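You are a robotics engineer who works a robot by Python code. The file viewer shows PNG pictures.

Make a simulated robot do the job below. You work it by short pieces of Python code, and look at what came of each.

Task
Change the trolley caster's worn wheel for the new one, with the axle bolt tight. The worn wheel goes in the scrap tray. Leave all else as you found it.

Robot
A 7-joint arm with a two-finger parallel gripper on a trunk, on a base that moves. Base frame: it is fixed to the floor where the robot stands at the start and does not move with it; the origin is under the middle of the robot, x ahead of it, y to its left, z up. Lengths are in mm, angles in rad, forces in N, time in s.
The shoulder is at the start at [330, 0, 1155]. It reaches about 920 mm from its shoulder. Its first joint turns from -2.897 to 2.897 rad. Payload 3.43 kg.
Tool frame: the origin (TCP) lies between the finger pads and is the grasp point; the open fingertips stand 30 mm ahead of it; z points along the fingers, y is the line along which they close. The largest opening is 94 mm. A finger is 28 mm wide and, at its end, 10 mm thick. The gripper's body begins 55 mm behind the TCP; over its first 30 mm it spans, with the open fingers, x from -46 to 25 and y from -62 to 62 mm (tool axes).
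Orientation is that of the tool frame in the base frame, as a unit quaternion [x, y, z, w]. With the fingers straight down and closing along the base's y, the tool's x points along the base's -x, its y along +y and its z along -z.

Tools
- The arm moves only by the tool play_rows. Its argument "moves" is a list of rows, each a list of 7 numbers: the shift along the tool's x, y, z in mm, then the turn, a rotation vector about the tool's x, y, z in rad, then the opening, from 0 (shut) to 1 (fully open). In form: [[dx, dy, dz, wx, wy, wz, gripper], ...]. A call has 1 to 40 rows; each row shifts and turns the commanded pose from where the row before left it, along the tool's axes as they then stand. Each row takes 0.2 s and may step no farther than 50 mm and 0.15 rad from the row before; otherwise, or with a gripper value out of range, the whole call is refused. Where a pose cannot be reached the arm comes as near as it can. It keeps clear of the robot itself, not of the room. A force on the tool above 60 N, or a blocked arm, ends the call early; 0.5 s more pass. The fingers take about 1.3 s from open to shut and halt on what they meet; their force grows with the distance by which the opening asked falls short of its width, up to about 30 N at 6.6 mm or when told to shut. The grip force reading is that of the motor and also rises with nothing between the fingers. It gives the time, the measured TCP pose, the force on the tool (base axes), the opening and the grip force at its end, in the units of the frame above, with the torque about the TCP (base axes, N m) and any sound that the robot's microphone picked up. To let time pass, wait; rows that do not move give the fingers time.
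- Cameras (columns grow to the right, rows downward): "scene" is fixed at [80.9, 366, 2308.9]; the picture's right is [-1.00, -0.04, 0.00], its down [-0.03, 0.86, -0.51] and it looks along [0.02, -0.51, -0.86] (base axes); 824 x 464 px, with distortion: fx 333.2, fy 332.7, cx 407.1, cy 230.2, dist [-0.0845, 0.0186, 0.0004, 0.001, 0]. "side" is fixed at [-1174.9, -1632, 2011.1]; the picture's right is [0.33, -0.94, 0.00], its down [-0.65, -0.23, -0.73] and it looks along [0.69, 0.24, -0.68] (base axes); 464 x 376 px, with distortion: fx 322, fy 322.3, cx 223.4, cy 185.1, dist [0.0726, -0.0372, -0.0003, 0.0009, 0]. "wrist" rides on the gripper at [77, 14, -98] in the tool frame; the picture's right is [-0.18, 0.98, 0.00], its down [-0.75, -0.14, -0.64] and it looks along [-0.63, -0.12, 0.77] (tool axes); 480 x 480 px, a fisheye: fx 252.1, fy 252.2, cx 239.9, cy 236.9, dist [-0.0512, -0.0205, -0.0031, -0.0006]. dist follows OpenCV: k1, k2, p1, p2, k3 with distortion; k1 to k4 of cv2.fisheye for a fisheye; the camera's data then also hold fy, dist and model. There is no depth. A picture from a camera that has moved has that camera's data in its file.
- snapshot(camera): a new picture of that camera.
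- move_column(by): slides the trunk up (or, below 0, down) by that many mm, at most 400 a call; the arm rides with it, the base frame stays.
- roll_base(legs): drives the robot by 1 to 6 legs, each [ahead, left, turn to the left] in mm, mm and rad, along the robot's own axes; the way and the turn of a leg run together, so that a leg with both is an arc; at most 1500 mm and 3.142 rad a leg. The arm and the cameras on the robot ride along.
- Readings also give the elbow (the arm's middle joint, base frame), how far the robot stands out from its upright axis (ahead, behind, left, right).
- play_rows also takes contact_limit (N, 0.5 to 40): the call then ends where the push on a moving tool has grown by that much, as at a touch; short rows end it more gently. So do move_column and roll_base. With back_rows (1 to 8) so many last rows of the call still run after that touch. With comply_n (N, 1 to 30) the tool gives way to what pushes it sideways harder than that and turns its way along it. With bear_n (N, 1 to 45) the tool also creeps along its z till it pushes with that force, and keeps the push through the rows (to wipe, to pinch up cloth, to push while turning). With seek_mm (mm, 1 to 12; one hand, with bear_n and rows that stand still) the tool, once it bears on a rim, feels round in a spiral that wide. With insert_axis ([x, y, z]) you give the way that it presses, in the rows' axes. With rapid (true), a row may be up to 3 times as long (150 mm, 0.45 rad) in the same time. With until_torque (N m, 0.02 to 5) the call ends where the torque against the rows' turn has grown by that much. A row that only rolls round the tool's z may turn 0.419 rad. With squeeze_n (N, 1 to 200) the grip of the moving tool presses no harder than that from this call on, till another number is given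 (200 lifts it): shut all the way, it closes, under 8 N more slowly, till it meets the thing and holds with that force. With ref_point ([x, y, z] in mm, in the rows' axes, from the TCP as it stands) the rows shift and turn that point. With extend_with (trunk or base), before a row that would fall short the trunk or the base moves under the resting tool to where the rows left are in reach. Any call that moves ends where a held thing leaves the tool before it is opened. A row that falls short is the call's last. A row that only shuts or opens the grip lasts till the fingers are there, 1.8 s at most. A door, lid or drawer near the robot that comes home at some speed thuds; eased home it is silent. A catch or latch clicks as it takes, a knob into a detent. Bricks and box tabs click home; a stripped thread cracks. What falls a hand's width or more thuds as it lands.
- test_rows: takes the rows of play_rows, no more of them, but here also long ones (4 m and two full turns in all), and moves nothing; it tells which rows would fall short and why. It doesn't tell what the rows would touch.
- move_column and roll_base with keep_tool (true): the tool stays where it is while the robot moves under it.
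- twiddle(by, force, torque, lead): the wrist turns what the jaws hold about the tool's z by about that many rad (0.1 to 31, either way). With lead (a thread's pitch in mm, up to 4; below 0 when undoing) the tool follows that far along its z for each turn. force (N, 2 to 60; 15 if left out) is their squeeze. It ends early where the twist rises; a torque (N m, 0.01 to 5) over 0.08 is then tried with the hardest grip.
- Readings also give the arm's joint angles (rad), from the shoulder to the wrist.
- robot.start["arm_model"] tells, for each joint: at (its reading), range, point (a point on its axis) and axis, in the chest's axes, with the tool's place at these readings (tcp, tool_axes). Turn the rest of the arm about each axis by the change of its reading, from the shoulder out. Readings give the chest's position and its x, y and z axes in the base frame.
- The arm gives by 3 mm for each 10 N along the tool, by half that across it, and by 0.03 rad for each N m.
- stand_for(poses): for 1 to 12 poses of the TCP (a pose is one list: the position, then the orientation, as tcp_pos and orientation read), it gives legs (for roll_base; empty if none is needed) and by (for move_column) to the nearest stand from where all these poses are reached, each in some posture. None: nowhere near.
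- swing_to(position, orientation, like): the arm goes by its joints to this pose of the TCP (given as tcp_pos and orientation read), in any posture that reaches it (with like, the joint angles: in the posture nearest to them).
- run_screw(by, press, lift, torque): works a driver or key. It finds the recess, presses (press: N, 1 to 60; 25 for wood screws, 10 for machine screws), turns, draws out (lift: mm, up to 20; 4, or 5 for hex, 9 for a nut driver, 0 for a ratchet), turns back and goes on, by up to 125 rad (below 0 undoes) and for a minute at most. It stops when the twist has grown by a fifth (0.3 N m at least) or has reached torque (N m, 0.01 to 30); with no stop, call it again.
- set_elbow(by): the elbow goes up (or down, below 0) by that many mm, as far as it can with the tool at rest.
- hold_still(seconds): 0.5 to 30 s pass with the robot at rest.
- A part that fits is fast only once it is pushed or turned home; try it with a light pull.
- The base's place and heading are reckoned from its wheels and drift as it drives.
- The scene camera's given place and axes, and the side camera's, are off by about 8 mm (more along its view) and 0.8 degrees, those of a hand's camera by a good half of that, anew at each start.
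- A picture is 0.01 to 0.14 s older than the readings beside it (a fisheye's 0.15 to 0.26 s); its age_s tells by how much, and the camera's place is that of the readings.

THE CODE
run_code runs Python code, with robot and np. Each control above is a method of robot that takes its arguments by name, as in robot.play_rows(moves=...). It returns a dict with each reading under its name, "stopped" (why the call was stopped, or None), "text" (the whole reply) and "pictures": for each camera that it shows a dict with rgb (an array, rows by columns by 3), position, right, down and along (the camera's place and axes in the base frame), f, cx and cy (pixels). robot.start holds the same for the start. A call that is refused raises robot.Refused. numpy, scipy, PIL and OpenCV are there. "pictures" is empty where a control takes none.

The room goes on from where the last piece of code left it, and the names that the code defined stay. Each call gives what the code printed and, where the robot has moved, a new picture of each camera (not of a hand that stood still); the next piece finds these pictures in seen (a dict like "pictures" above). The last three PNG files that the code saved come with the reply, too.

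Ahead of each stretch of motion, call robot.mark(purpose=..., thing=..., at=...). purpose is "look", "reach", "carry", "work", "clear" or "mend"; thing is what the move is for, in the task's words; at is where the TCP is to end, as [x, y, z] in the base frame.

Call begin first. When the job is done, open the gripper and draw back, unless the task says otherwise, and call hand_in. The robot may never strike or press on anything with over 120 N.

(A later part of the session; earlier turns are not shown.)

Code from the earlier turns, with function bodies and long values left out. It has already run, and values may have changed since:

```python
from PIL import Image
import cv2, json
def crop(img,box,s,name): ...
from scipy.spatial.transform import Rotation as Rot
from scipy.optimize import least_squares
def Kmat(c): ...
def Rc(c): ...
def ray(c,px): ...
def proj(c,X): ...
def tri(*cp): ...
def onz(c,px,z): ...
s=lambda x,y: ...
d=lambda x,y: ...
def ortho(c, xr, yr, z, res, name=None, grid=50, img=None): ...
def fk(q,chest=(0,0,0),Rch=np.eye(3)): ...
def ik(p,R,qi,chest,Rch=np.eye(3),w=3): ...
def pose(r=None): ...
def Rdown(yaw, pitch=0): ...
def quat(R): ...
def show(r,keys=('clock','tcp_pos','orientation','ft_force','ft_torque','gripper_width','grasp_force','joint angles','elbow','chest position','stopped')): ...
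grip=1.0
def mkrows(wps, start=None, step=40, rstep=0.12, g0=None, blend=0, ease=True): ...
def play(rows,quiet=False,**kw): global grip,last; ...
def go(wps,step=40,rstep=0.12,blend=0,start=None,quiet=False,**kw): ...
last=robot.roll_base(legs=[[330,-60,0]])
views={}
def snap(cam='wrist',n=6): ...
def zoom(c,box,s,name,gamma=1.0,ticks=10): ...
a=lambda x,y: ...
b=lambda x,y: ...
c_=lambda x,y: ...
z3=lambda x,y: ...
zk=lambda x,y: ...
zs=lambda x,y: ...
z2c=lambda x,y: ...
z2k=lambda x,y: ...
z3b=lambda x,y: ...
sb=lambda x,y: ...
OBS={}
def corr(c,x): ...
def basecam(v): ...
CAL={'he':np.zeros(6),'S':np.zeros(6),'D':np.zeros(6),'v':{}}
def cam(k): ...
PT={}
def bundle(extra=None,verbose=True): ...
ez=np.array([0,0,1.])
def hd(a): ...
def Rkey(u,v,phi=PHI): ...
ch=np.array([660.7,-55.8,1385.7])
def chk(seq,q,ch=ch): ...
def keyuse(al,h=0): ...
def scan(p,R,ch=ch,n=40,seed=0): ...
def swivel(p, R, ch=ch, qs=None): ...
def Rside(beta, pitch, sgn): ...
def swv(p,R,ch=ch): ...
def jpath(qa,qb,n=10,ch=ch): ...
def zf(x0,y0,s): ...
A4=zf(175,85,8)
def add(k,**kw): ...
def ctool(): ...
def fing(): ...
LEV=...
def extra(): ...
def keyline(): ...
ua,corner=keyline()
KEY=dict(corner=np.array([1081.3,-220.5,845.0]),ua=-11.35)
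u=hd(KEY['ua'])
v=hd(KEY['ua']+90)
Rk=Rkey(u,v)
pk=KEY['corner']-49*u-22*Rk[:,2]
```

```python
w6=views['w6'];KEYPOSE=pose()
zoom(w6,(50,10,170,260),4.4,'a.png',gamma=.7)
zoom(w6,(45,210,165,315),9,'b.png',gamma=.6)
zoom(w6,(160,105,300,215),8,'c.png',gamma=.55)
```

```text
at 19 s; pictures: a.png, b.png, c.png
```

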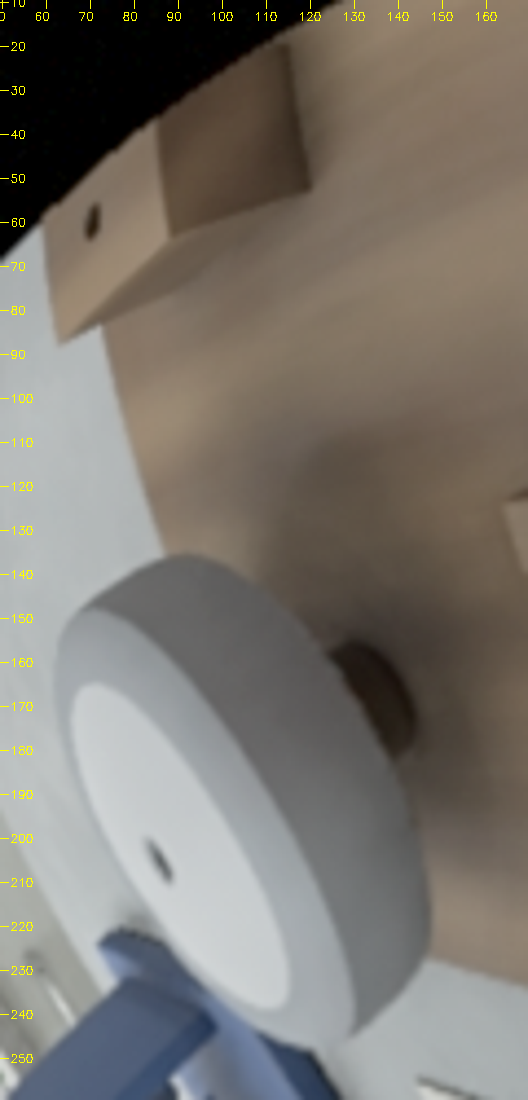

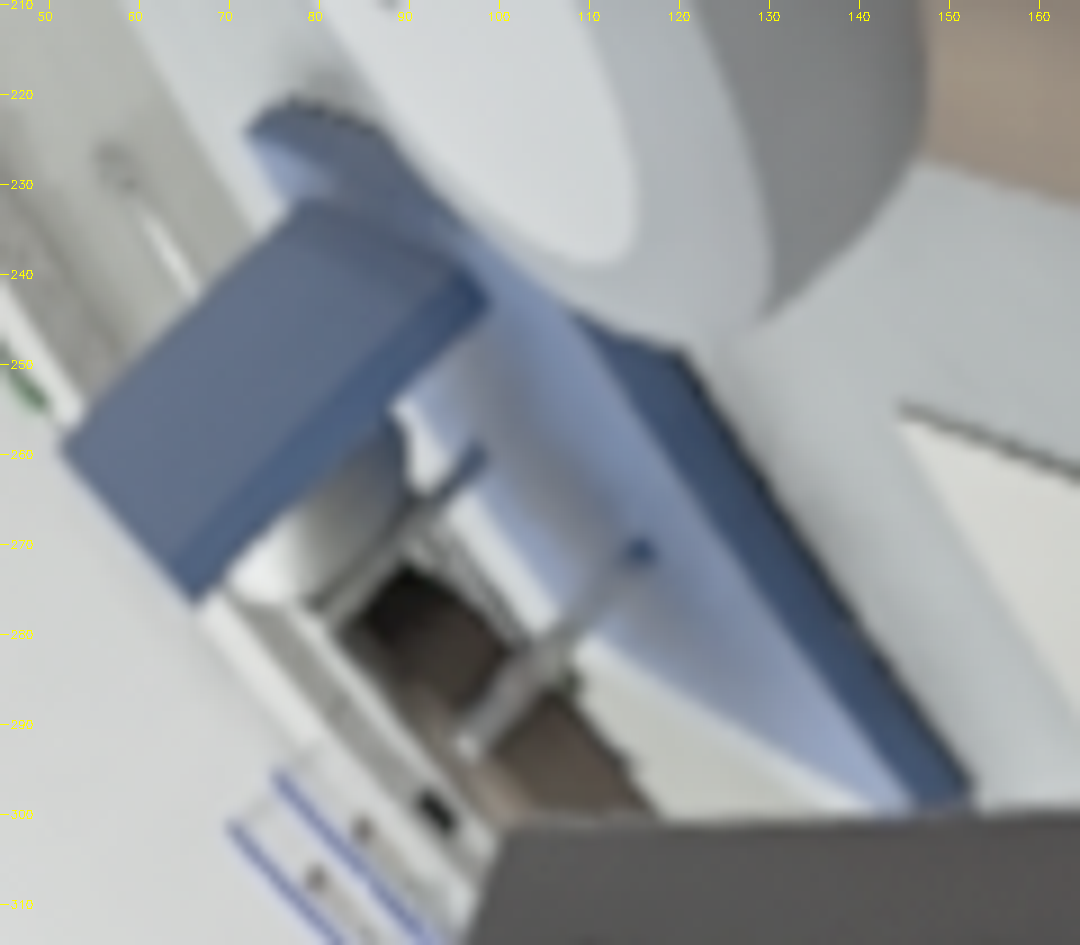

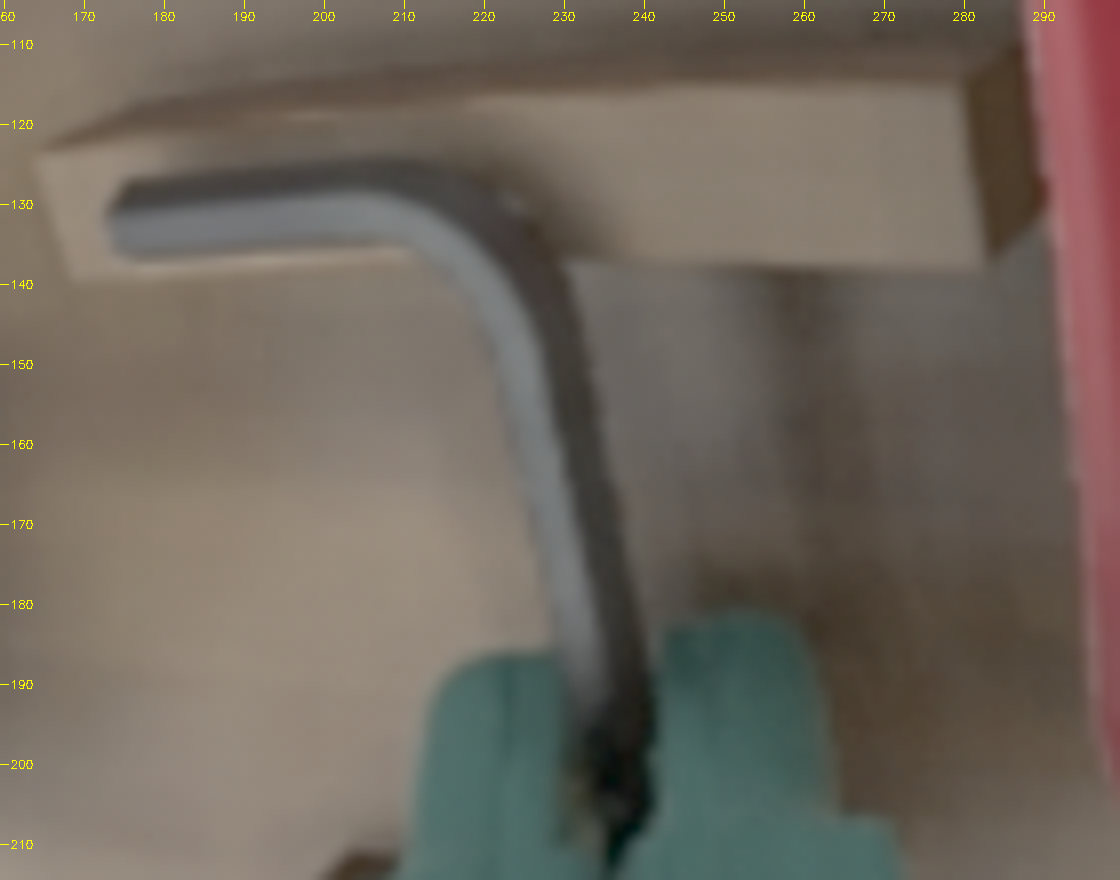

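```python
A6=zf(50,10,4.4);B6=zf(45,210,9);C6=zf(160,105,8)
add('hole',w6=A6(93,222));add('blkNR',w6=A6(171,237));add('blkNL',w6=A6(59,346));add('bore',w6=A6(160,861))
add('plateBL',w6=B6(243,131));add('upL',w6=B6(60,450));add('upR',w6=B6(160,572));add('bolt',w6=B6(428,820));add('pinR',w6=B6(468,745));add('foot',w6=B6(895,412))
add('r2b',w6=C6(36,153));add('r2a',w6=C6(72,281));add('restend',w6=C6(962,86))
LAG={'w2':(np.array([195,-158,-232.]),3),'w3':(np.array([100,-240,-45.]),3),'w4':(np.array([-86,-115,-113.]),3),'w1':(np.array([330,-60,0.]),2)}
def bundle(extra=None,verbose=True,only=None):
    names=[k for k in OBS if len(OBS[k])>1];vs=sorted({v for k in names for v in OBS[k] if v not in('S','D')})
    X0=[PT[k] if k in PT else tri(*[(cam(v),p) for v,p in OBS[k].items()])[0] for k in names]
    x0=np.r_[CAL['he'],CAL['S'],CAL['D'],np.concatenate([CAL['v'].get(v,np.zeros(6)) for v in vs]),np.concatenate(X0)]
    def un(x):
        CAL['he'],CAL['S'],CAL['D']=x[:6],x[6:12],x[12:18]
        for i,v in enumerate(vs): CAL['v'][v]=x[18+6*i:24+6*i]
        for i,k in enumerate(names): PT[k]=x[18+6*len(vs)+3*i:][:3]
    def f(x):
        un(x);r=[x[:6]/[3,3,4,.006,.006,.006],x[6:12]/[8,8,12,.012,.012,.012],x[12:18]/[8,8,12,.012,.012,.012]]
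        for v in vs: r.append(CAL['v'][v]/([2.5,2.5,2.5,.007,.007,.007] if v in LAG else [.5,.5,.5,.002,.002,.002]))
        for v in vs+['S','D']:
            ks=[k for k in names if v in OBS[k]];c=cam(v)
            r.append(((np.atleast_2d(proj(c,[PT[k] for k in ks]))-[OBS[k][v] for k in ks])/(.4 if v!='D' else .8)).ravel())
        if extra: r.append(extra())
        return np.concatenate(r)
    r=least_squares(f,x0,loss='soft_l1',f_scale=1.5,x_scale='jac');un(r.x)
    if verbose:
        print('he',CAL['he'][:3],CAL['he'][3:]*57.3,'cost',r.cost)
        for v in vs: print(v,(Rc(views[v])@CAL['v'][v][:3]).round(1),(Rc(views[v])@CAL['v'][v][3:]*57.3).round(2))
        for k in names:
            if only is None or k in only: print(k,PT[k].round(1),{v:round(float(np.linalg.norm(proj(cam(v),PT[k])-p)),1) for v,p in OBS[k].items()})
bundle(extra);print(fing.P)
```

```text
he [ 0.156 -2.353 -2.797] [-0.122  0.189 -0.35 ] cost 27.410751461849642
w1 [ 1.8  0.6 -0.9] [-0.04  0.04  0.2 ]
w2 [0.4 0.5 0. ] [ 0.04 -0.    0.07]
w3 [0.5 1.8 0.4] [-0.07  0.28  0.77]
w4 [ 0.2 -1.6  1.2] [-0.06  0.02  0.02]
w6 [-0.1 -0.1 -0. ] [-0.01  0.04 -0.01]
bolt [874.8 184.5 913.5] {'w2': 0.1, 'w1': 0.2, 'S': 0.1, 'D': 0.2, 'w4': 0.2, 'w6': 0.5}
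pinR [902.2 137.8 899.2] {'w2': 0.2, 'w1': 0.5, 'S': 0.1, 'w4': 0.1, 'w6': 0.4}
pinL [910.4 221.8 905.7] {'w2': 0.1, 'w1': 0.1, 'S': 0.4}
legR [855.7 169.9 907.6] {'w2': 0.1, 'w1': 0.4, 'S': 0.6}
legL [861.1 204.3 907.6] {'w2': 0.1, 'w1': 0.2, 'S': 0.2}
plateFR [820.8 102.1 837.2] {'w2': 0.1, 'w1': 0.2, 'S': 0.3, 'w4': 0.0}
plateFL [843.6 278.  837.3] {'w2': 0.1, 'w1': 0.2, 'S': 0.1, 'D': 0.6}
plateBL [1009.7  254.6  837.3] {'w2': 0.2, 'w1': 0.1, 'S': 0.2, 'w4': 0.1, 'w6': 0.1}
upR [980.3 119.9 927.4] {'w2': 0.5, 'w1': 0.6, 'S': 0.3, 'w4': 0.0, 'w6': 0.5}
upL [992.4 217.  927.5] {'w2': 0.2, 'w1': 0.5, 'S': 0.3, 'w4': 0.1, 'w6': 0.4}
boardNL [1010.7  -13.9  825.2] {'w3': 0.1, 'w2': 0.1, 'S': 0.2}
boardFL [1256.3  -61.9  825.8] {'w3': 0.3, 'S': 0.3, 'w4': 0.7}
bore [1070.4 -101.1  885.1] {'w3': 0.1, 'S': 0.3, 'w4': 0.2, 'w6': 0.3}
hole [1193.3 -125.2  857.3] {'w3': 0.2, 'S': 0.2, 'w4': 0.2, 'w6': 0.1}
trayFL [1187.7 -290.2  859.9] {'w3': 0.1, 'S': 0.4}
trayFR [1163.5 -415.   863.6] {'w3': 0.2, 'S': 0.5, 'D': 0.3}
keytip [ 991.2 -202.7  844.3] {'w3': 0.1, 'w4': 0.1}
keyshort [1087.8 -188.8  844.8] {'w3': 0.1, 'w4': 0.1}
restend [1080.8 -251.9  840.4] {'w3': 0.3, 'w4': 0.1, 'w6': 0.1}
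cardBL [757.6  35.3 825.6] {'w2': 0.0, 'S': 0.1, 'D': 0.1}
cardTL [ 908.6   12.2 1083.1] {'S': 0.0, 'D': 0.1}
cardTR [ 845.4 -399.5 1079.7] {'S': 0.0, 'D': 0.1}
cardBR [ 696.4 -381.7  826.6] {'S': 0.0, 'D': 0.2}
foot [946.6   6.2 823.1] {'w3': 0.3, 'S': 0.6, 'w4': 0.4, 'w6': 0.1}
r2b [1095.3 -178.6  839.9] {'w3': 0.1, 'w4': 0.1, 'w6': 0.0}
r2a [1084.3 -176.1  839.9] {'w3': 0.1, 'w4': 0.4, 'w6': 0.2}
r1b [1022.5 -163.8  839.7] {'w3': 0.1, 'w4': 0.1}
blkFR [1207.2 -158.1  856.6] {'w3': 0.2, 'w4': 0.3}
blkNR [1168. -151.  857.] {'w3': 0.2, 'w4': 0.2, 'w6': 0.2}
blkNL [1179.7  -92.4  857.1] {'w3': 0.2, 'w4': 0.5, 'w6': 0.2}
blkFL [1218.5 -100.   857. ] {'w3': 0.0, 'w4': 0.0}
boardNR [ 935.2 -389.6  824.7] {'w3': 0.5, 'w4': 0.2}
[[ 13.421 -47.382  30.   ]
 [-13.582 -47.631  30.   ]
 [ 12.871  47.826  30.   ]
 [-14.046  47.521  30.   ]
 [ 13.073 -14.198  30.   ]
 [ 13.816  14.088  30.   ]]
at 19 s; pictures: none, as the robot has not moved
```

```python
pg,Rg=KEYPOSE
KC=Rg.T@(np.array([1081.3,-220.7,843.4])-pg);KV=Rg.T@v;KU=Rg.T@u
ct=ctool()
print('corner',KC,'v',KV,'u',KU,'tip',KC+32.5*KV)
def drawkey(c,KC,KV,KU,L=32.5,box=(160,105,300,215),s=8,name='a.png',more=None,gamma=.55):
    im=zoom(c,box,s,None,gamma=gamma);ct=ctool();KW=np.cross(KU,KV)
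    def ln(X,col):
        uv=(proj(ct,X)-box[:2]+.5)*s;cv2.polylines(im,[(uv*16).astype(np.int32)],False,col,1,cv2.LINE_AA,4)
    hx=[3.46*(np.cos(t)*KU+np.sin(t)*KW) for t in np.radians(np.arange(0,361,60))]
    ln([KC+L*KV+h for h in hx],(255,0,0))
    for h in hx[:6]: ln([KC+t*KV+h for t in (12,18,24)],(0,255,0))
    ln([KC-t*KU for t in (0,10,20,30,36)],(255,255,0))
    if more: more(im,box,s)
    if name: Image.fromarray(im).save(name)
    return im
drawkey(w6,KC,KV,KU);
BOLT=np.array([874.8,184.5,915.0])
def keyat(al,tip,L=32.5):
    # tool pose that stands the key's short arm upright with its tip at `tip`, long arm heading al
    Kt=np.c_[KU,KV,np.cross(KU,KV)];Kw=np.c_[hd(al),-ez,np.cross(hd(al),-ez)];R=Kw@np.linalg.inv(Kt);R=Rot.from_matrix(R).as_matrix()
    return tip-R@(KC+L*KV),R
qn=np.array(last['joint angles'])
pa=pg+np.array([25,0,130.]);qa,e=ik(pa,Rg,qn,ch)
pb,Rb=keyat(10,BOLT+[25,0,75]);qb,e2=ik(pb,Rb,np.array([-1.8,1.45,2.25,1.7,.6,1.1,.6]),ch);print(qa,qb,e,e2)
def flippath(qa,qb,pull,n=10):
    out=[]
    for t in np.linspace(0,1,n+1):
        ql=qa+t*(qb-qa);p=fk(ql,ch)[0]+pull*np.sin(np.pi*t)
        r=least_squares(lambda x:np.r_[fk(np.r_[x,ql[4:]],ch)[0]-p,5*(x-ql[:4])],ql[:4]);q=np.r_[r.x,ql[4:]]
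        p,R,pp=fk(q,ch);out.append((p,R));print(p.round(),R[:,2].round(2),pp[5].round(),pp[3].round(),q.round(2),round(np.linalg.norm(pp[5]-PT['cardTL'])))
    return out
fp=flippath(qa,qb,np.array([-50,-10,25.]))
pe,Re=keyat(10,BOLT+[0,0,35])
wps=[(pg+[0,0,40],Rg)]+fp+[(pe,Re)]
rows=mkrows(wps,step=42,rstep=.13,blend=1.5)+[[0,0,0,0,0,0,0]]*2
print(len(rows),robot.test_rows(moves=rows)['text'])
```

```text
corner [48.798 -0.256 23.002] v [ 0.004 -0.866  0.501] u [ 1.     0.002 -0.004] tip [ 48.919 -28.389  39.273]
[-0.184  1.401  1.956  1.556 -1.234 -1.689  1.875] [-1.849  1.616  2.198  1.821  0.488  1.151  0.49 ] 0.01349244370024645 0.009904249685352912
[1056. -223.  993.] [ 0.09  0.49 -0.87] [1037. -324. 1171.] [1024.  -24. 1309.] [-0.18  1.4   1.96  1.56 -1.23 -1.69  1.88] 370
[1109. -193.  981.] [ 0.27  0.27 -0.92] [1054. -249. 1170.] [1015.   43. 1322.] [-0.37  1.44  1.98  1.66 -1.06 -1.4   1.74] 311
[1155. -155.  985.] [ 0.44  0.06 -0.9 ] [1065. -168. 1169.] [ 991.  109. 1336.] [-0.56  1.48  2.01  1.74 -0.89 -1.12  1.6 ] 254
[1186. -109. 1002.] [ 0.58 -0.12 -0.81] [1067.  -85. 1167.] [ 955.  170. 1349.] [-0.75  1.52  2.04  1.8  -0.72 -0.84  1.46] 204
[1196.  -59. 1023.] [ 0.67 -0.27 -0.69] [1058.   -3. 1164.] [ 908.  222. 1360.] [-0.93  1.55  2.06  1.85 -0.54 -0.55  1.32] 171
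[1185.   -8. 1043.] [ 0.71 -0.41 -0.57] [1040.   76. 1160.] [ 856.  262. 1369.] [-1.11  1.57  2.08  1.87 -0.37 -0.27  1.18] 165
[1152.   40. 1055.] [ 0.69 -0.53 -0.49] [1011.  150. 1155.] [ 800.  290. 1376.] [-1.27  1.6   2.11  1.88 -0.2   0.02  1.04] 186
[1100.   85. 1058.] [ 0.61 -0.65 -0.45] [ 974.  218. 1151.] [ 745.  307. 1381.] [-1.43  1.61  2.13  1.88 -0.03  0.3   0.91] 226
[1030.  127. 1052.] [ 0.49 -0.74 -0.46] [ 929.  278. 1146.] [ 691.  316. 1384.] [-1.57  1.62  2.16  1.86  0.14  0.58  0.77] 274
[ 945.  164. 1042.] [ 0.33 -0.81 -0.49] [ 877.  330. 1142.] [ 639.  316. 1384.] [-1.71  1.62  2.18  1.84  0.32  0.87  0.63] 324
[ 848.  196. 1034.] [ 0.15 -0.85 -0.5 ] [ 818.  371. 1137.] [ 588.  310. 1381.] [-1.85  1.62  2.2   1.82  0.49  1.15  0.49] 373
28 would fall short: row 17, 18, 19, 20, 21, 22, 23, 24, 25, 26 (row 17: joint 7 at its end (1 is at the shoulder); short by 43.0 mm and 0.105 rad; another posture of the arm reaches the last pose; with extend_with the robot looks for a place from which the rows are in reach)
at 19 s; pictures: scene, wrist, side, a.png
```

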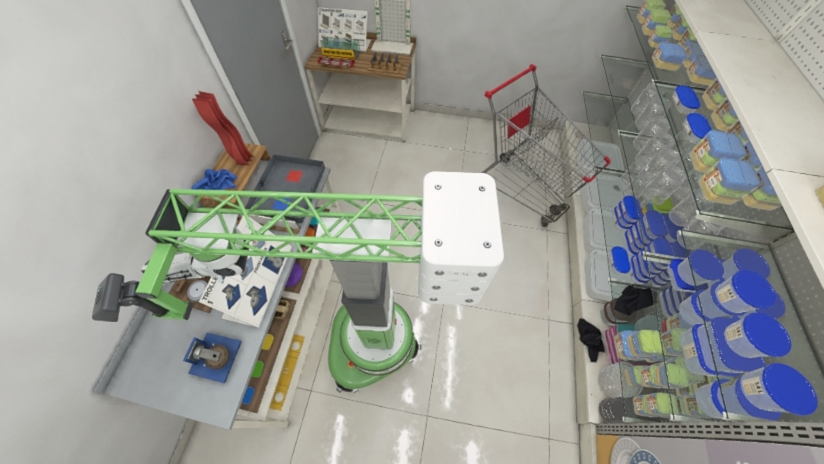

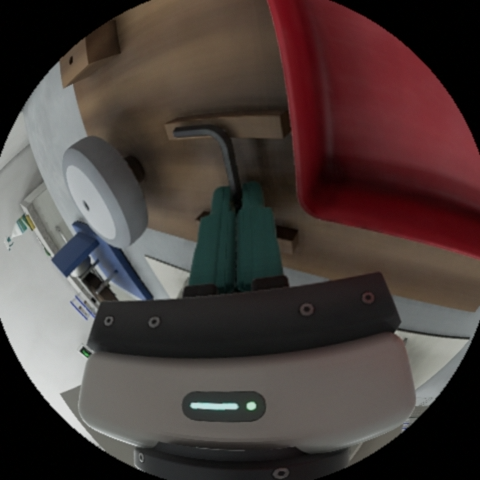

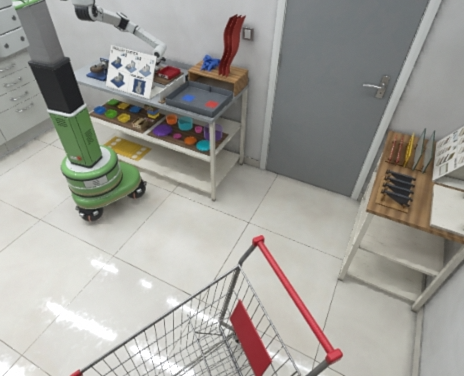

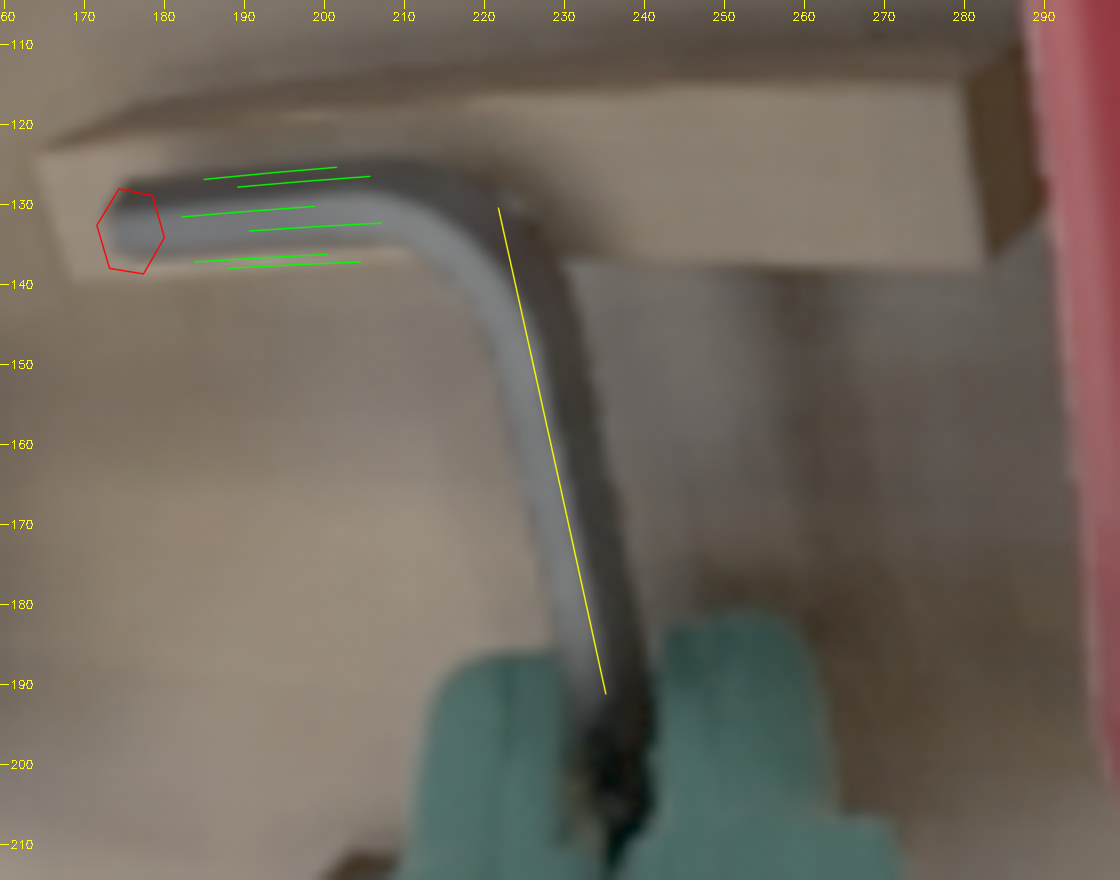

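```python
KC=KC+[0.7,0,0]
def variant(dl):
    out=[]
    for i,(p,R) in enumerate(fp):
        t=i/(len(fp)-1);out.append((p,Rot.from_rotvec(np.array(dl)*np.sin(np.pi*t)).as_matrix()@R))
    return mkrows([(pg+[0,0,40],Rg)]+out+[(pe,Re)],step=42,rstep=.13,blend=1.5)+[[0,0,0,0,0,0,0]]*2
zt=fp[6][1][:,2];side=np.cross(zt,ez);side/=np.linalg.norm(side)
upv=np.cross(side,zt)
for k in (-.4,-.3,-.2,-.1,.1,.2):
    for axn,ax in (('pitch',side),('yaw',upv)):
        rows=variant(ax*k);print(axn,k,len(rows),robot.test_rows(moves=rows)['text'][:150])
```

```text
pitch -0.4 25 would fall short: row 16, 17, 18, 19, 20, 21, 22, 23 (row 16: joint 7 at its end (1 is at the shoulder); short by 33.0 mm and 0.07 rad; another postur
yaw -0.4 29 would fall short: row 15, 16, 17, 18, 19, 27 (row 15: joint 7 at its end (1 is at the shoulder); short by 32.0 mm and 0.122 rad; another posture of th
pitch -0.3 26 would fall short: row 16, 17, 18, 19, 20, 21, 22, 23, 24 (row 16: joint 7 at its end (1 is at the shoulder); short by 10.0 mm and 0.035 rad; another p
yaw -0.3 29 would fall short: row 15, 16, 17, 18, 19, 20, 27 (row 15: joint 7 at its end (1 is at the shoulder); short by 11.0 mm and 0.035 rad; another posture o
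pitch -0.2 27 would fall short: row 17, 18, 19, 20, 21, 22, 23, 24, 25 (row 17: joint 7 at its end (1 is at the shoulder); short by 42.0 mm and 0.087 rad; another p
yaw -0.2 28 would fall short: row 15, 16, 17, 18, 19, 20, 25, 26 (row 15: joint 7 at its end (1 is at the shoulder); short by 11.0 mm and 0.035 rad; another postu
pitch -0.1 28 would fall short: row 17, 18, 19, 20, 21, 22, 23, 24, 25, 26 (row 17: joint 7 at its end (1 is at the shoulder); short by 33.0 mm and 0.07 rad; anothe
yaw -0.1 28 would fall short: row 16, 17, 18, 19, 20, 21, 23, 25, 26 (row 16: joint 7 at its end (1 is at the shoulder); short by 19.0 mm and 0.07 rad; another po
pitch 0.1 29 would fall short: row 17, 18, 19, 20, 21, 22, 23, 25, 26, 27 (row 17: joint 7 at its end (1 is at the shoulder); short by 19.0 mm and 0.07 rad; anothe
yaw 0.1 28 would fall short: row 17, 18, 19, 20, 21, 22, 23, 24, 25, 26 (row 17: joint 7 at its end (1 is at the shoulder); short by 22.0 mm and 0.052 rad; anoth
pitch 0.2 30 would fall short: row 20 (row 20: the arm would meet the robot's body; short by 40.0 mm and 0.087 rad; another posture of the arm reaches the last pos
yaw 0.2 28 would fall short: row 17, 18, 19, 20, 21, 22, 23, 24, 25, 26 (row 17: the arm would meet the robot's body; short by 21.0 mm and 0.052 rad; another pos
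at 19 s; pictures: scene, wrist, side
```

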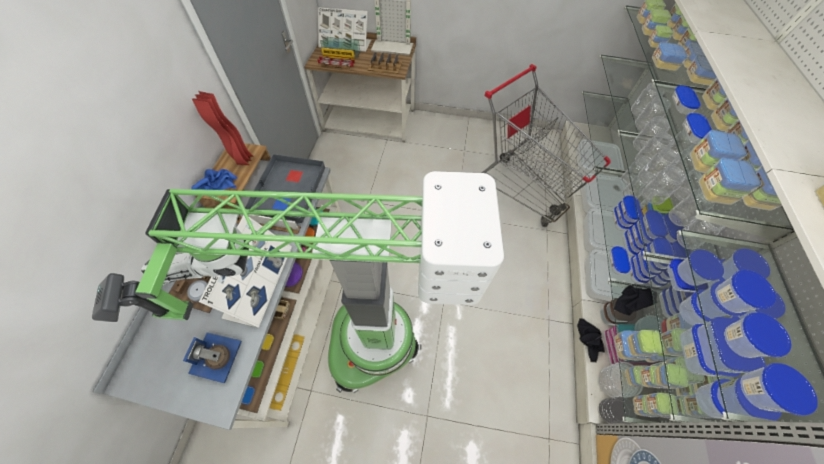

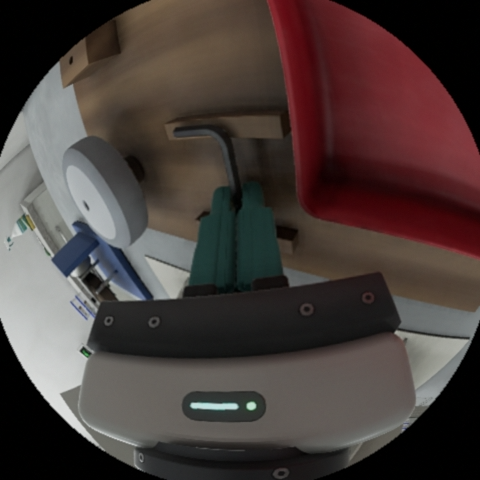

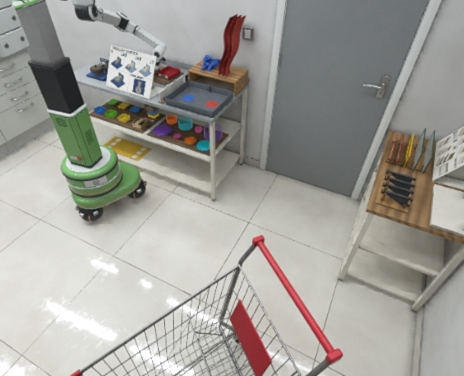

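```python
robot.mark(purpose='carry',thing='hex key to the axle bolt',at=[float(x) for x in pe.round()])
rows=mkrows([(pg+[0,0,40],Rg)]+fp[:5],step=42,rstep=.13,blend=1.5)
t=robot.test_rows(moves=rows)['text'];print(len(rows),t)
if t.startswith('every'):
    r=play(rows)
    ch=np.array(last['chest position']);qn=np.array(last['joint angles'])
    pe,Re=keyat(10,BOLT+[0,0,40])
    qe,e=ik(pe,Re,np.array([-1.85,1.42,2.2,1.65,.65,1.2,.6]),ch);print(qe,e);jpath(qn,qe,ch=ch)
```

```text
14 every row is in reach
clock: 21.1
tcp_pos: [1102.7, -194.5, 985.1]
orientation: [0.98, -0.029, 0.119, -0.156]
ft_force: [1.0, 1.0, 0.1]
ft_torque: [-0.06, -0.02, 0.0]
gripper_width: 0.0
grasp_force: 23.9
joint angles: [-0.354, 1.421, 1.946, 1.658, -1.07, -1.477, 1.77]
elbow: [1011.8, 43.3, 1315.8]
joints allow a turn about the tool's z of: [1.396, -5.411]
trunk travel left (down, up): [-579.0, 31.0]
robot x, y, heading: [328.7, -59.5, 0.005]
stands out: [844.0, 450.0, 317.0, 312.0]
chest position: [661.1, -55.2, 1383.0]
chest axes: [[1.0, 0.0086, -0.0002], [-0.0086, 1.0, -0.0004], [0.0002, 0.0004, 1.0]]
heard: thud, thud
stopped in row 8: the held thing left the tool; the commanded pose is now the measured one
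STOPPED stopped in row 8: the held thing left the tool; the commanded pose is now the measured one
[-1.913  1.535  2.217  1.803  0.59   1.172  0.496] 0.012698717842587946
0.0 tcp [1102. -198.  986.] z [ 0.25  0.3  -0.92] x [ 0.97 -0.1   0.23] wrist [1052. -260. 1175.] elb [1015.   38. 1314.] off 0
0.1 tcp [1159. -162.  976.] z [ 0.41  0.13 -0.9 ] x [0.91 0.07 0.42] wrist [1076. -189. 1161.] elb [ 997.   93. 1317.] off 68
0.2 tcp [1204. -119.  979.] z [ 0.56 -0.02 -0.83] x [0.81 0.22 0.54] wrist [1089. -115. 1149.] elb [ 970.  144. 1321.] off 129
0.3 tcp [1229.  -71.  990.] z [ 0.68 -0.16 -0.72] x [0.72 0.33 0.61] wrist [1090.  -39. 1137.] elb [ 935.  190. 1324.] off 177
0.4 tcp [1231.  -22. 1003.] z [ 0.74 -0.29 -0.61] x [0.67 0.41 0.62] wrist [1080.   37. 1127.] elb [ 894.  231. 1327.] off 208
0.5 tcp [1210.   25. 1013.] z [ 0.75 -0.42 -0.52] x [0.66 0.44 0.6 ] wrist [1057.  110. 1119.] elb [ 846.  264. 1331.] off 219
0.6 tcp [1168.   68. 1018.] z [ 0.71 -0.54 -0.46] x [0.7  0.44 0.56] wrist [1023.  179. 1113.] elb [ 794.  289. 1334.] off 210
0.7 tcp [1105.  108. 1017.] z [ 0.62 -0.65 -0.44] x [0.77 0.41 0.48] wrist [ 978.  241. 1108.] elb [ 739.  306. 1337.] off 181
0.8 tcp [1024.  142. 1011.] z [ 0.49 -0.74 -0.46] x [0.86 0.34 0.37] wrist [ 923.  295. 1104.] elb [ 681.  315. 1341.] off 134
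0.9 tcp [ 929.  172. 1003.] z [ 0.33 -0.81 -0.48] x [0.94 0.26 0.21] wrist [ 861.  338. 1102.] elb [ 623.  314. 1344.] off 73
1.0 tcp [823. 196. 999.] z [ 0.15 -0.85 -0.5 ] x [ 0.99  0.17 -0.  ] wrist [ 793.  370. 1102.] elb [ 565.  303. 1348.] off 0
at 21 s; pictures: scene, wrist, side
```

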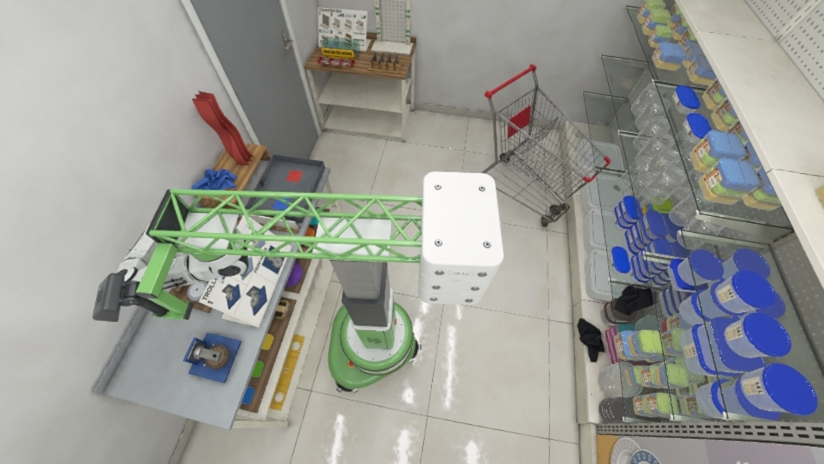

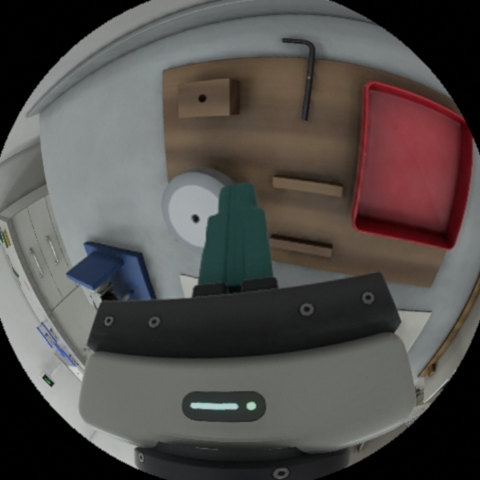

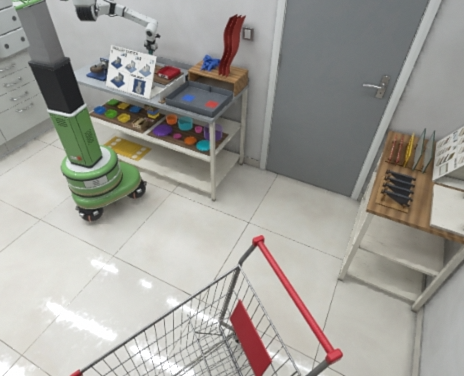

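```python
w7=views['w7']=snap(n=8)
zoom(w7,(265,20,345,135),9,'a.png',gamma=.7,ticks=5)
zoom(w7,(150,60,360,270),5,'b.png',gamma=.7)
c7=cam('w7')
for k in ('hole','bore','blkNR','blkNL','blkFR','blkFL','r2a','r2b','restend','r1b','boardFL','trayFL'): print(k,proj(c7,PT[k]).round(1))
ortho(c7,(1100,1360),(-380,-40),828,0.35,'c.png',grid=20);
```

```text
hole [203.8  98. ]
bore [197.  218.9]
blkNR [231.6 115. ]
blkNL [180.4 117.4]
blkFR [230.7  77.8]
blkFL [179.5  83.9]
r2a [274.6 187.3]
r2b [275.3 177.2]
restend [345.8 187.6]
r1b [271.9 238.6]
boardFL [163.9  69.6]
trayFL [371.7  81.4]
at 21 s; pictures: a.png, b.png, c.png
```

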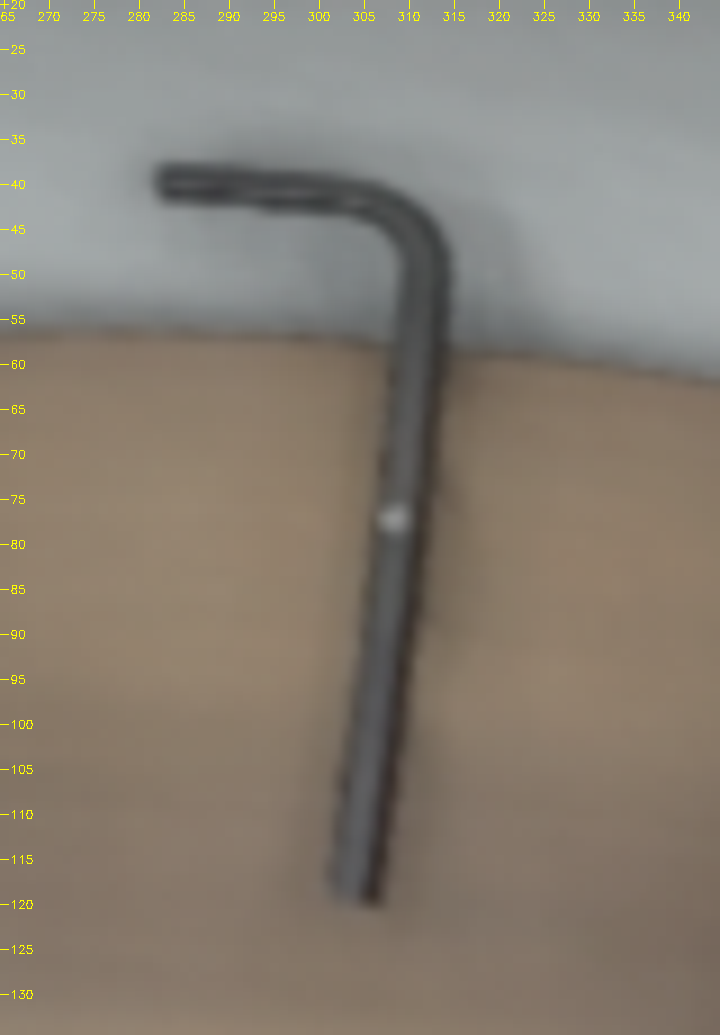

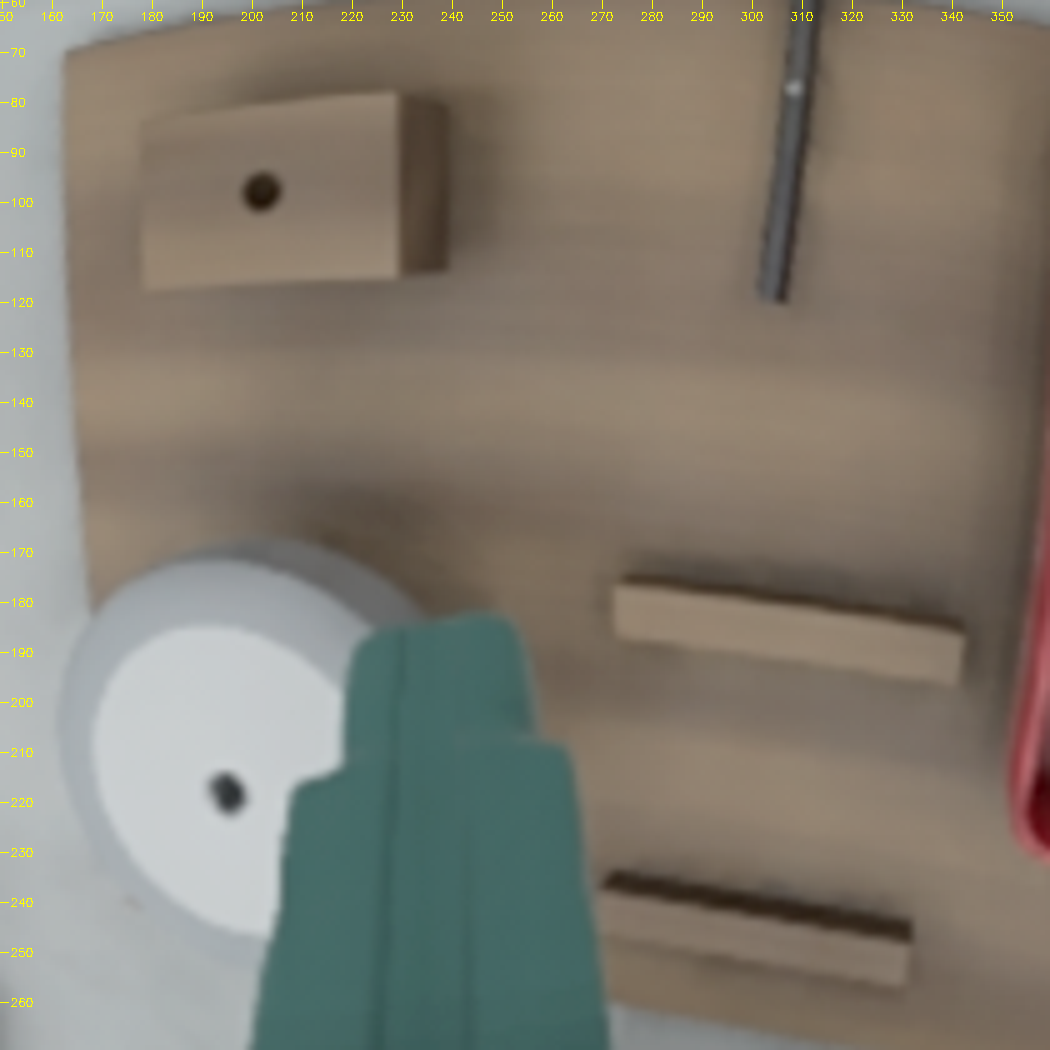

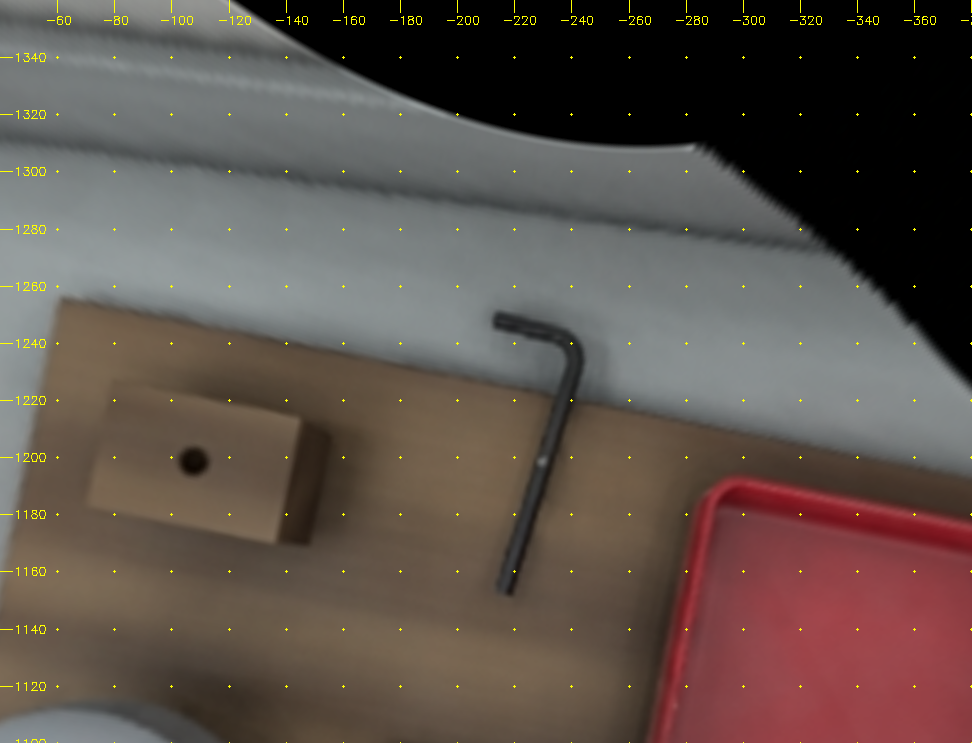

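```python
B7=zf(150,60,5);A7=zf(265,20,9)
add('hole',w7=B7(262,191));add('bore',w7=B7(227,793));add('blkNR',w7=B7(399,278));add('blkNL',w7=B7(143,291));add('blkFR',w7=B7(399,92));add('blkFL',w7=B7(139,122))
add('r2a',w7=B7(615,637));add('r2b',w7=B7(614,586));add('restend',w7=B7(965,633));add('r1b',w7=B7(602,888));add('boardFL',w7=B7(64,52))
LAG['w7']=1
bundle(extra,only=['hole','bore','bolt','r2a','r2b','r1b','boardFL','boardNL'])
# profiles across the back of the bench
bx=hd(-9);by=hd(81)
im=[]
for k,v_ in (('S',None),('w3',None),('w7',None),('w4',None)):
    c=cam(k);xs=np.arange(1260,1420,1.);ys=np.linspace(-20,20,21)
    y0={'S':60,'w3':-200,'w7':-60,'w4':100}[k]
    X=np.array([[np.array([0,0,821.])+bx*x+by*(y0+200+y) for x in xs] for y in ys]);uv=proj(c,X.reshape(-1,3)).reshape(len(ys),len(xs),2).astype(np.float32)
    g=cv2.remap(c['rgb'],uv[...,0],uv[...,1],cv2.INTER_CUBIC).mean((0,2));print(k,'cam',round(c['position']@bx),round(c['position'][2]),' '.join(f'{int(x)}:{int(t)}' for x,t in zip(xs[::4],g[::4])))
zoom(w7,(10,0,330,130),3.5,'a.png',gamma=.7);
```

```text
he [ 0.003 -2.429 -2.765] [-0.141  0.24  -0.331] cost 32.954439503160955
w1 [ 1.8  0.5 -1. ] [-0.06  0.06  0.19]
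w2 [ 0.4  0.5 -0.1] [0.01 0.03 0.06]
w3 [0.4 1.8 0.2] [-0.03  0.28  0.75]
w4 [ 0.3 -1.5  1. ] [-0.02  0.01  0.  ]
w6 [-0.1 -0.  -0.1] [ 0.    0.04 -0.01]
w7 [-0.2 -1.1  1.5] [-0.38  0.11  0.06]
bolt [874.7 184.5 913.4] {'w2': 0.1, 'w1': 0.2, 'S': 0.1, 'D': 0.2, 'w4': 0.2, 'w6': 0.4}
boardNL [1010.7  -13.9  825. ] {'w3': 0.1, 'w2': 0.1, 'S': 0.2}
boardFL [1256.2  -61.9  825.7] {'w3': 0.4, 'S': 0.3, 'w4': 0.7, 'w7': 0.1}
bore [1070.4 -101.   885. ] {'w3': 0.1, 'S': 0.3, 'w4': 0.2, 'w6': 0.3, 'w7': 0.1}
hole [1193.3 -125.3  857.2] {'w3': 0.2, 'S': 0.2, 'w4': 0.2, 'w6': 0.2, 'w7': 0.3}
r2b [1095.3 -178.3  839.7] {'w3': 0.2, 'w4': 0.1, 'w6': 0.1, 'w7': 0.4}
r2a [1084.2 -176.2  840. ] {'w3': 0.2, 'w4': 0.3, 'w6': 0.3, 'w7': 0.4}
r1b [1022.7 -163.9  839.5] {'w3': 0.2, 'w4': 0.2, 'w7': 0.3}
S cam 24 2307 1260:154 1264:151 1268:149 1272:146 1276:143 1280:140 1284:137 1288:135 1292:131 1296:125 1300:114 1304:103 1308:101 1312:107 1316:115 1320:120 1324:124 1328:127 1332:129 1336:130 1340:132 1344:137 1348:138 1352:130 1356:130 1360:140 1364:149 1368:157 1372:166 1376:173 1380:178 1384:179 1388:180 1392:181 1396:181 1400:181 1404:182 1408:182 1412:182 1416:182
w3 cam 1128 1137 1260:146 1264:149 1268:150 1272:149 1276:146 1280:142 1284:138 1288:133 1292:129 1296:125 1300:117 1304:110 1308:88 1312:84 1316:94 1320:102 1324:108 1328:110 1332:113 1336:116 1340:117 1344:136 1348:116 1352:106 1356:91 1360:104 1364:117 1368:129 1372:138 1376:142 1380:142 1384:143 1388:142 1392:142 1396:142 1400:142 1404:142 1408:142 1412:142 1416:142
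w7 cam 1181 1092 1260:152 1264:154 1268:152 1272:149 1276:145 1280:140 1284:137 1288:134 1292:131 1296:126 1300:119 1304:98 1308:88 1312:106 1316:114 1320:117 1324:119 1328:122 1332:119 1336:132 1340:118 1344:107 1348:85 1352:108 1356:132 1360:141 1364:145 1368:146 1372:146 1376:146 1380:142 1384:118 1388:93 1392:71 1396:49 1400:27 1404:6 1408:0 1412:0 1416:0
w4 cam 1128 1004 1260:147 1264:144 1268:140 1272:135 1276:131 1280:127 1284:124 1288:123 1292:119 1296:112 1300:97 1304:89 1308:95 1312:100 1316:104 1320:101 1324:70 1328:25 1332:2 1336:0 1340:0 1344:0 1348:0 1352:0 1356:0 1360:0 1364:0 1368:0 1372:0 1376:0 1380:0 1384:0 1388:0 1392:0 1396:0 1400:0 1404:0 1408:0 1412:0 1416:0
at 21 s; pictures: a.png
```

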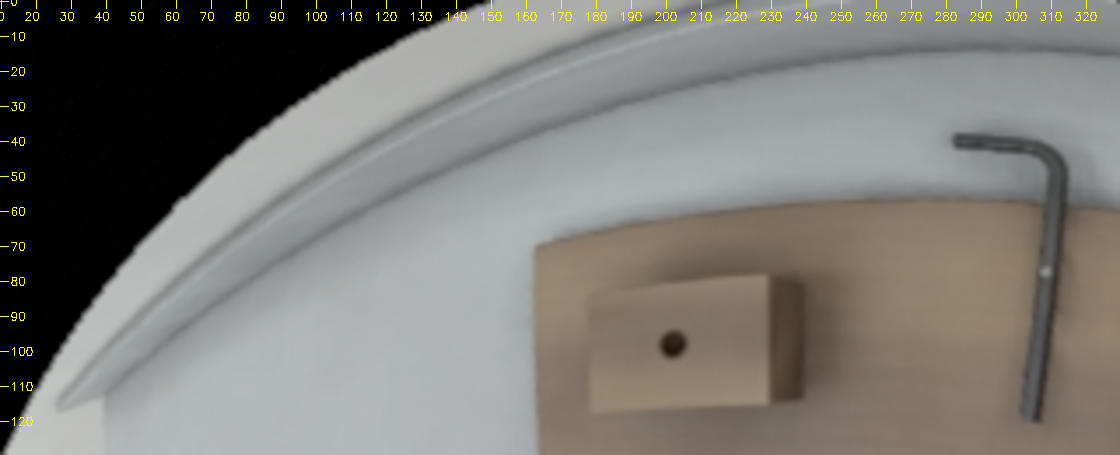

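```python
def Z(n=2,g=None): return [[0,0,0,0,0,0,grip if g is None else g]]*n
def go(wps,step=40,rstep=0.12,blend=0,start=None,quiet=False,rest=2,test=True,**kw):
    rows=mkrows(wps,start=start,step=step,rstep=rstep,blend=blend);rows+=Z(rest,rows[-1][6])
    if test:
        t=robot.test_rows(moves=rows)['text']
        if not t.startswith('every'): print('NOT RUN',t);return None
    return play(rows,quiet=quiet,**kw)
c7=cam('w7')
L=np.array([onz(c7,A7(*p),828.3) for p in [(355,900),(385,700),(405,500),(424,300)]]);Sh=np.array([onz(c7,A7(*p),828.3) for p in [(165,183),(260,188),(340,195)]])
ua2=np.degrees(np.arctan2(*(L[-1]-L[0])[1::-1]));u2=hd(ua2);cor2=L[0]+u2*np.mean((Sh-L[0])@u2);print(ua2,cor2,(L[0]-cor2)@u2,(Sh[0]-cor2)@hd(ua2+90))
R2=Rkey(u2,hd(ua2+90),0);p2=cor2-62*u2;p2[2]=825.3+30
robot.mark(purpose='mend',thing='dropped hex key',at=[float(x) for x in p2.round()])
r=go([(p2+[0,0,75],R2,0.22),(p2+[0,0,25],R2,0.22)],blend=1)
views['w8']=snap()
zoom(views['w8'],(140,60,340,260),5,'a.png',gamma=.65);
```

```text
-17.286887070615336 [1239.144 -246.176  828.3  ] -91.3382937212259 31.07064985622586
clock: 23.3
tcp_pos: [1180.3, -229.6, 879.8]
orientation: [0.989, -0.151, -0.003, 0.002]
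ft_force: [0.2, 0.0, -0.7]
mean force: [-0.13, -0.17, -0.16]
ft_torque: [0.01, 0.01, 0.01]
gripper_width: 20.9
grasp_force: 0.0
joint angles: [-0.274, 1.164, 1.822, 0.983, -1.354, -1.15, 2.648]
elbow: [993.6, 3.0, 1226.0]
joints allow a turn about the tool's z of: [0.349, -5.76]
trunk travel left (down, up): [-579.0, 31.0]
robot x, y, heading: [328.7, -59.6, 0.005]
stands out: [951.0, 450.0, 317.0, 312.0]
chest position: [661.6, -55.4, 1382.9]
chest axes: [[1.0, 0.0082, -0.0002], [-0.0082, 1.0, 0.0], [0.0002, 0.0, 1.0]]
at 23 s; pictures: scene, wrist, side, a.png
```

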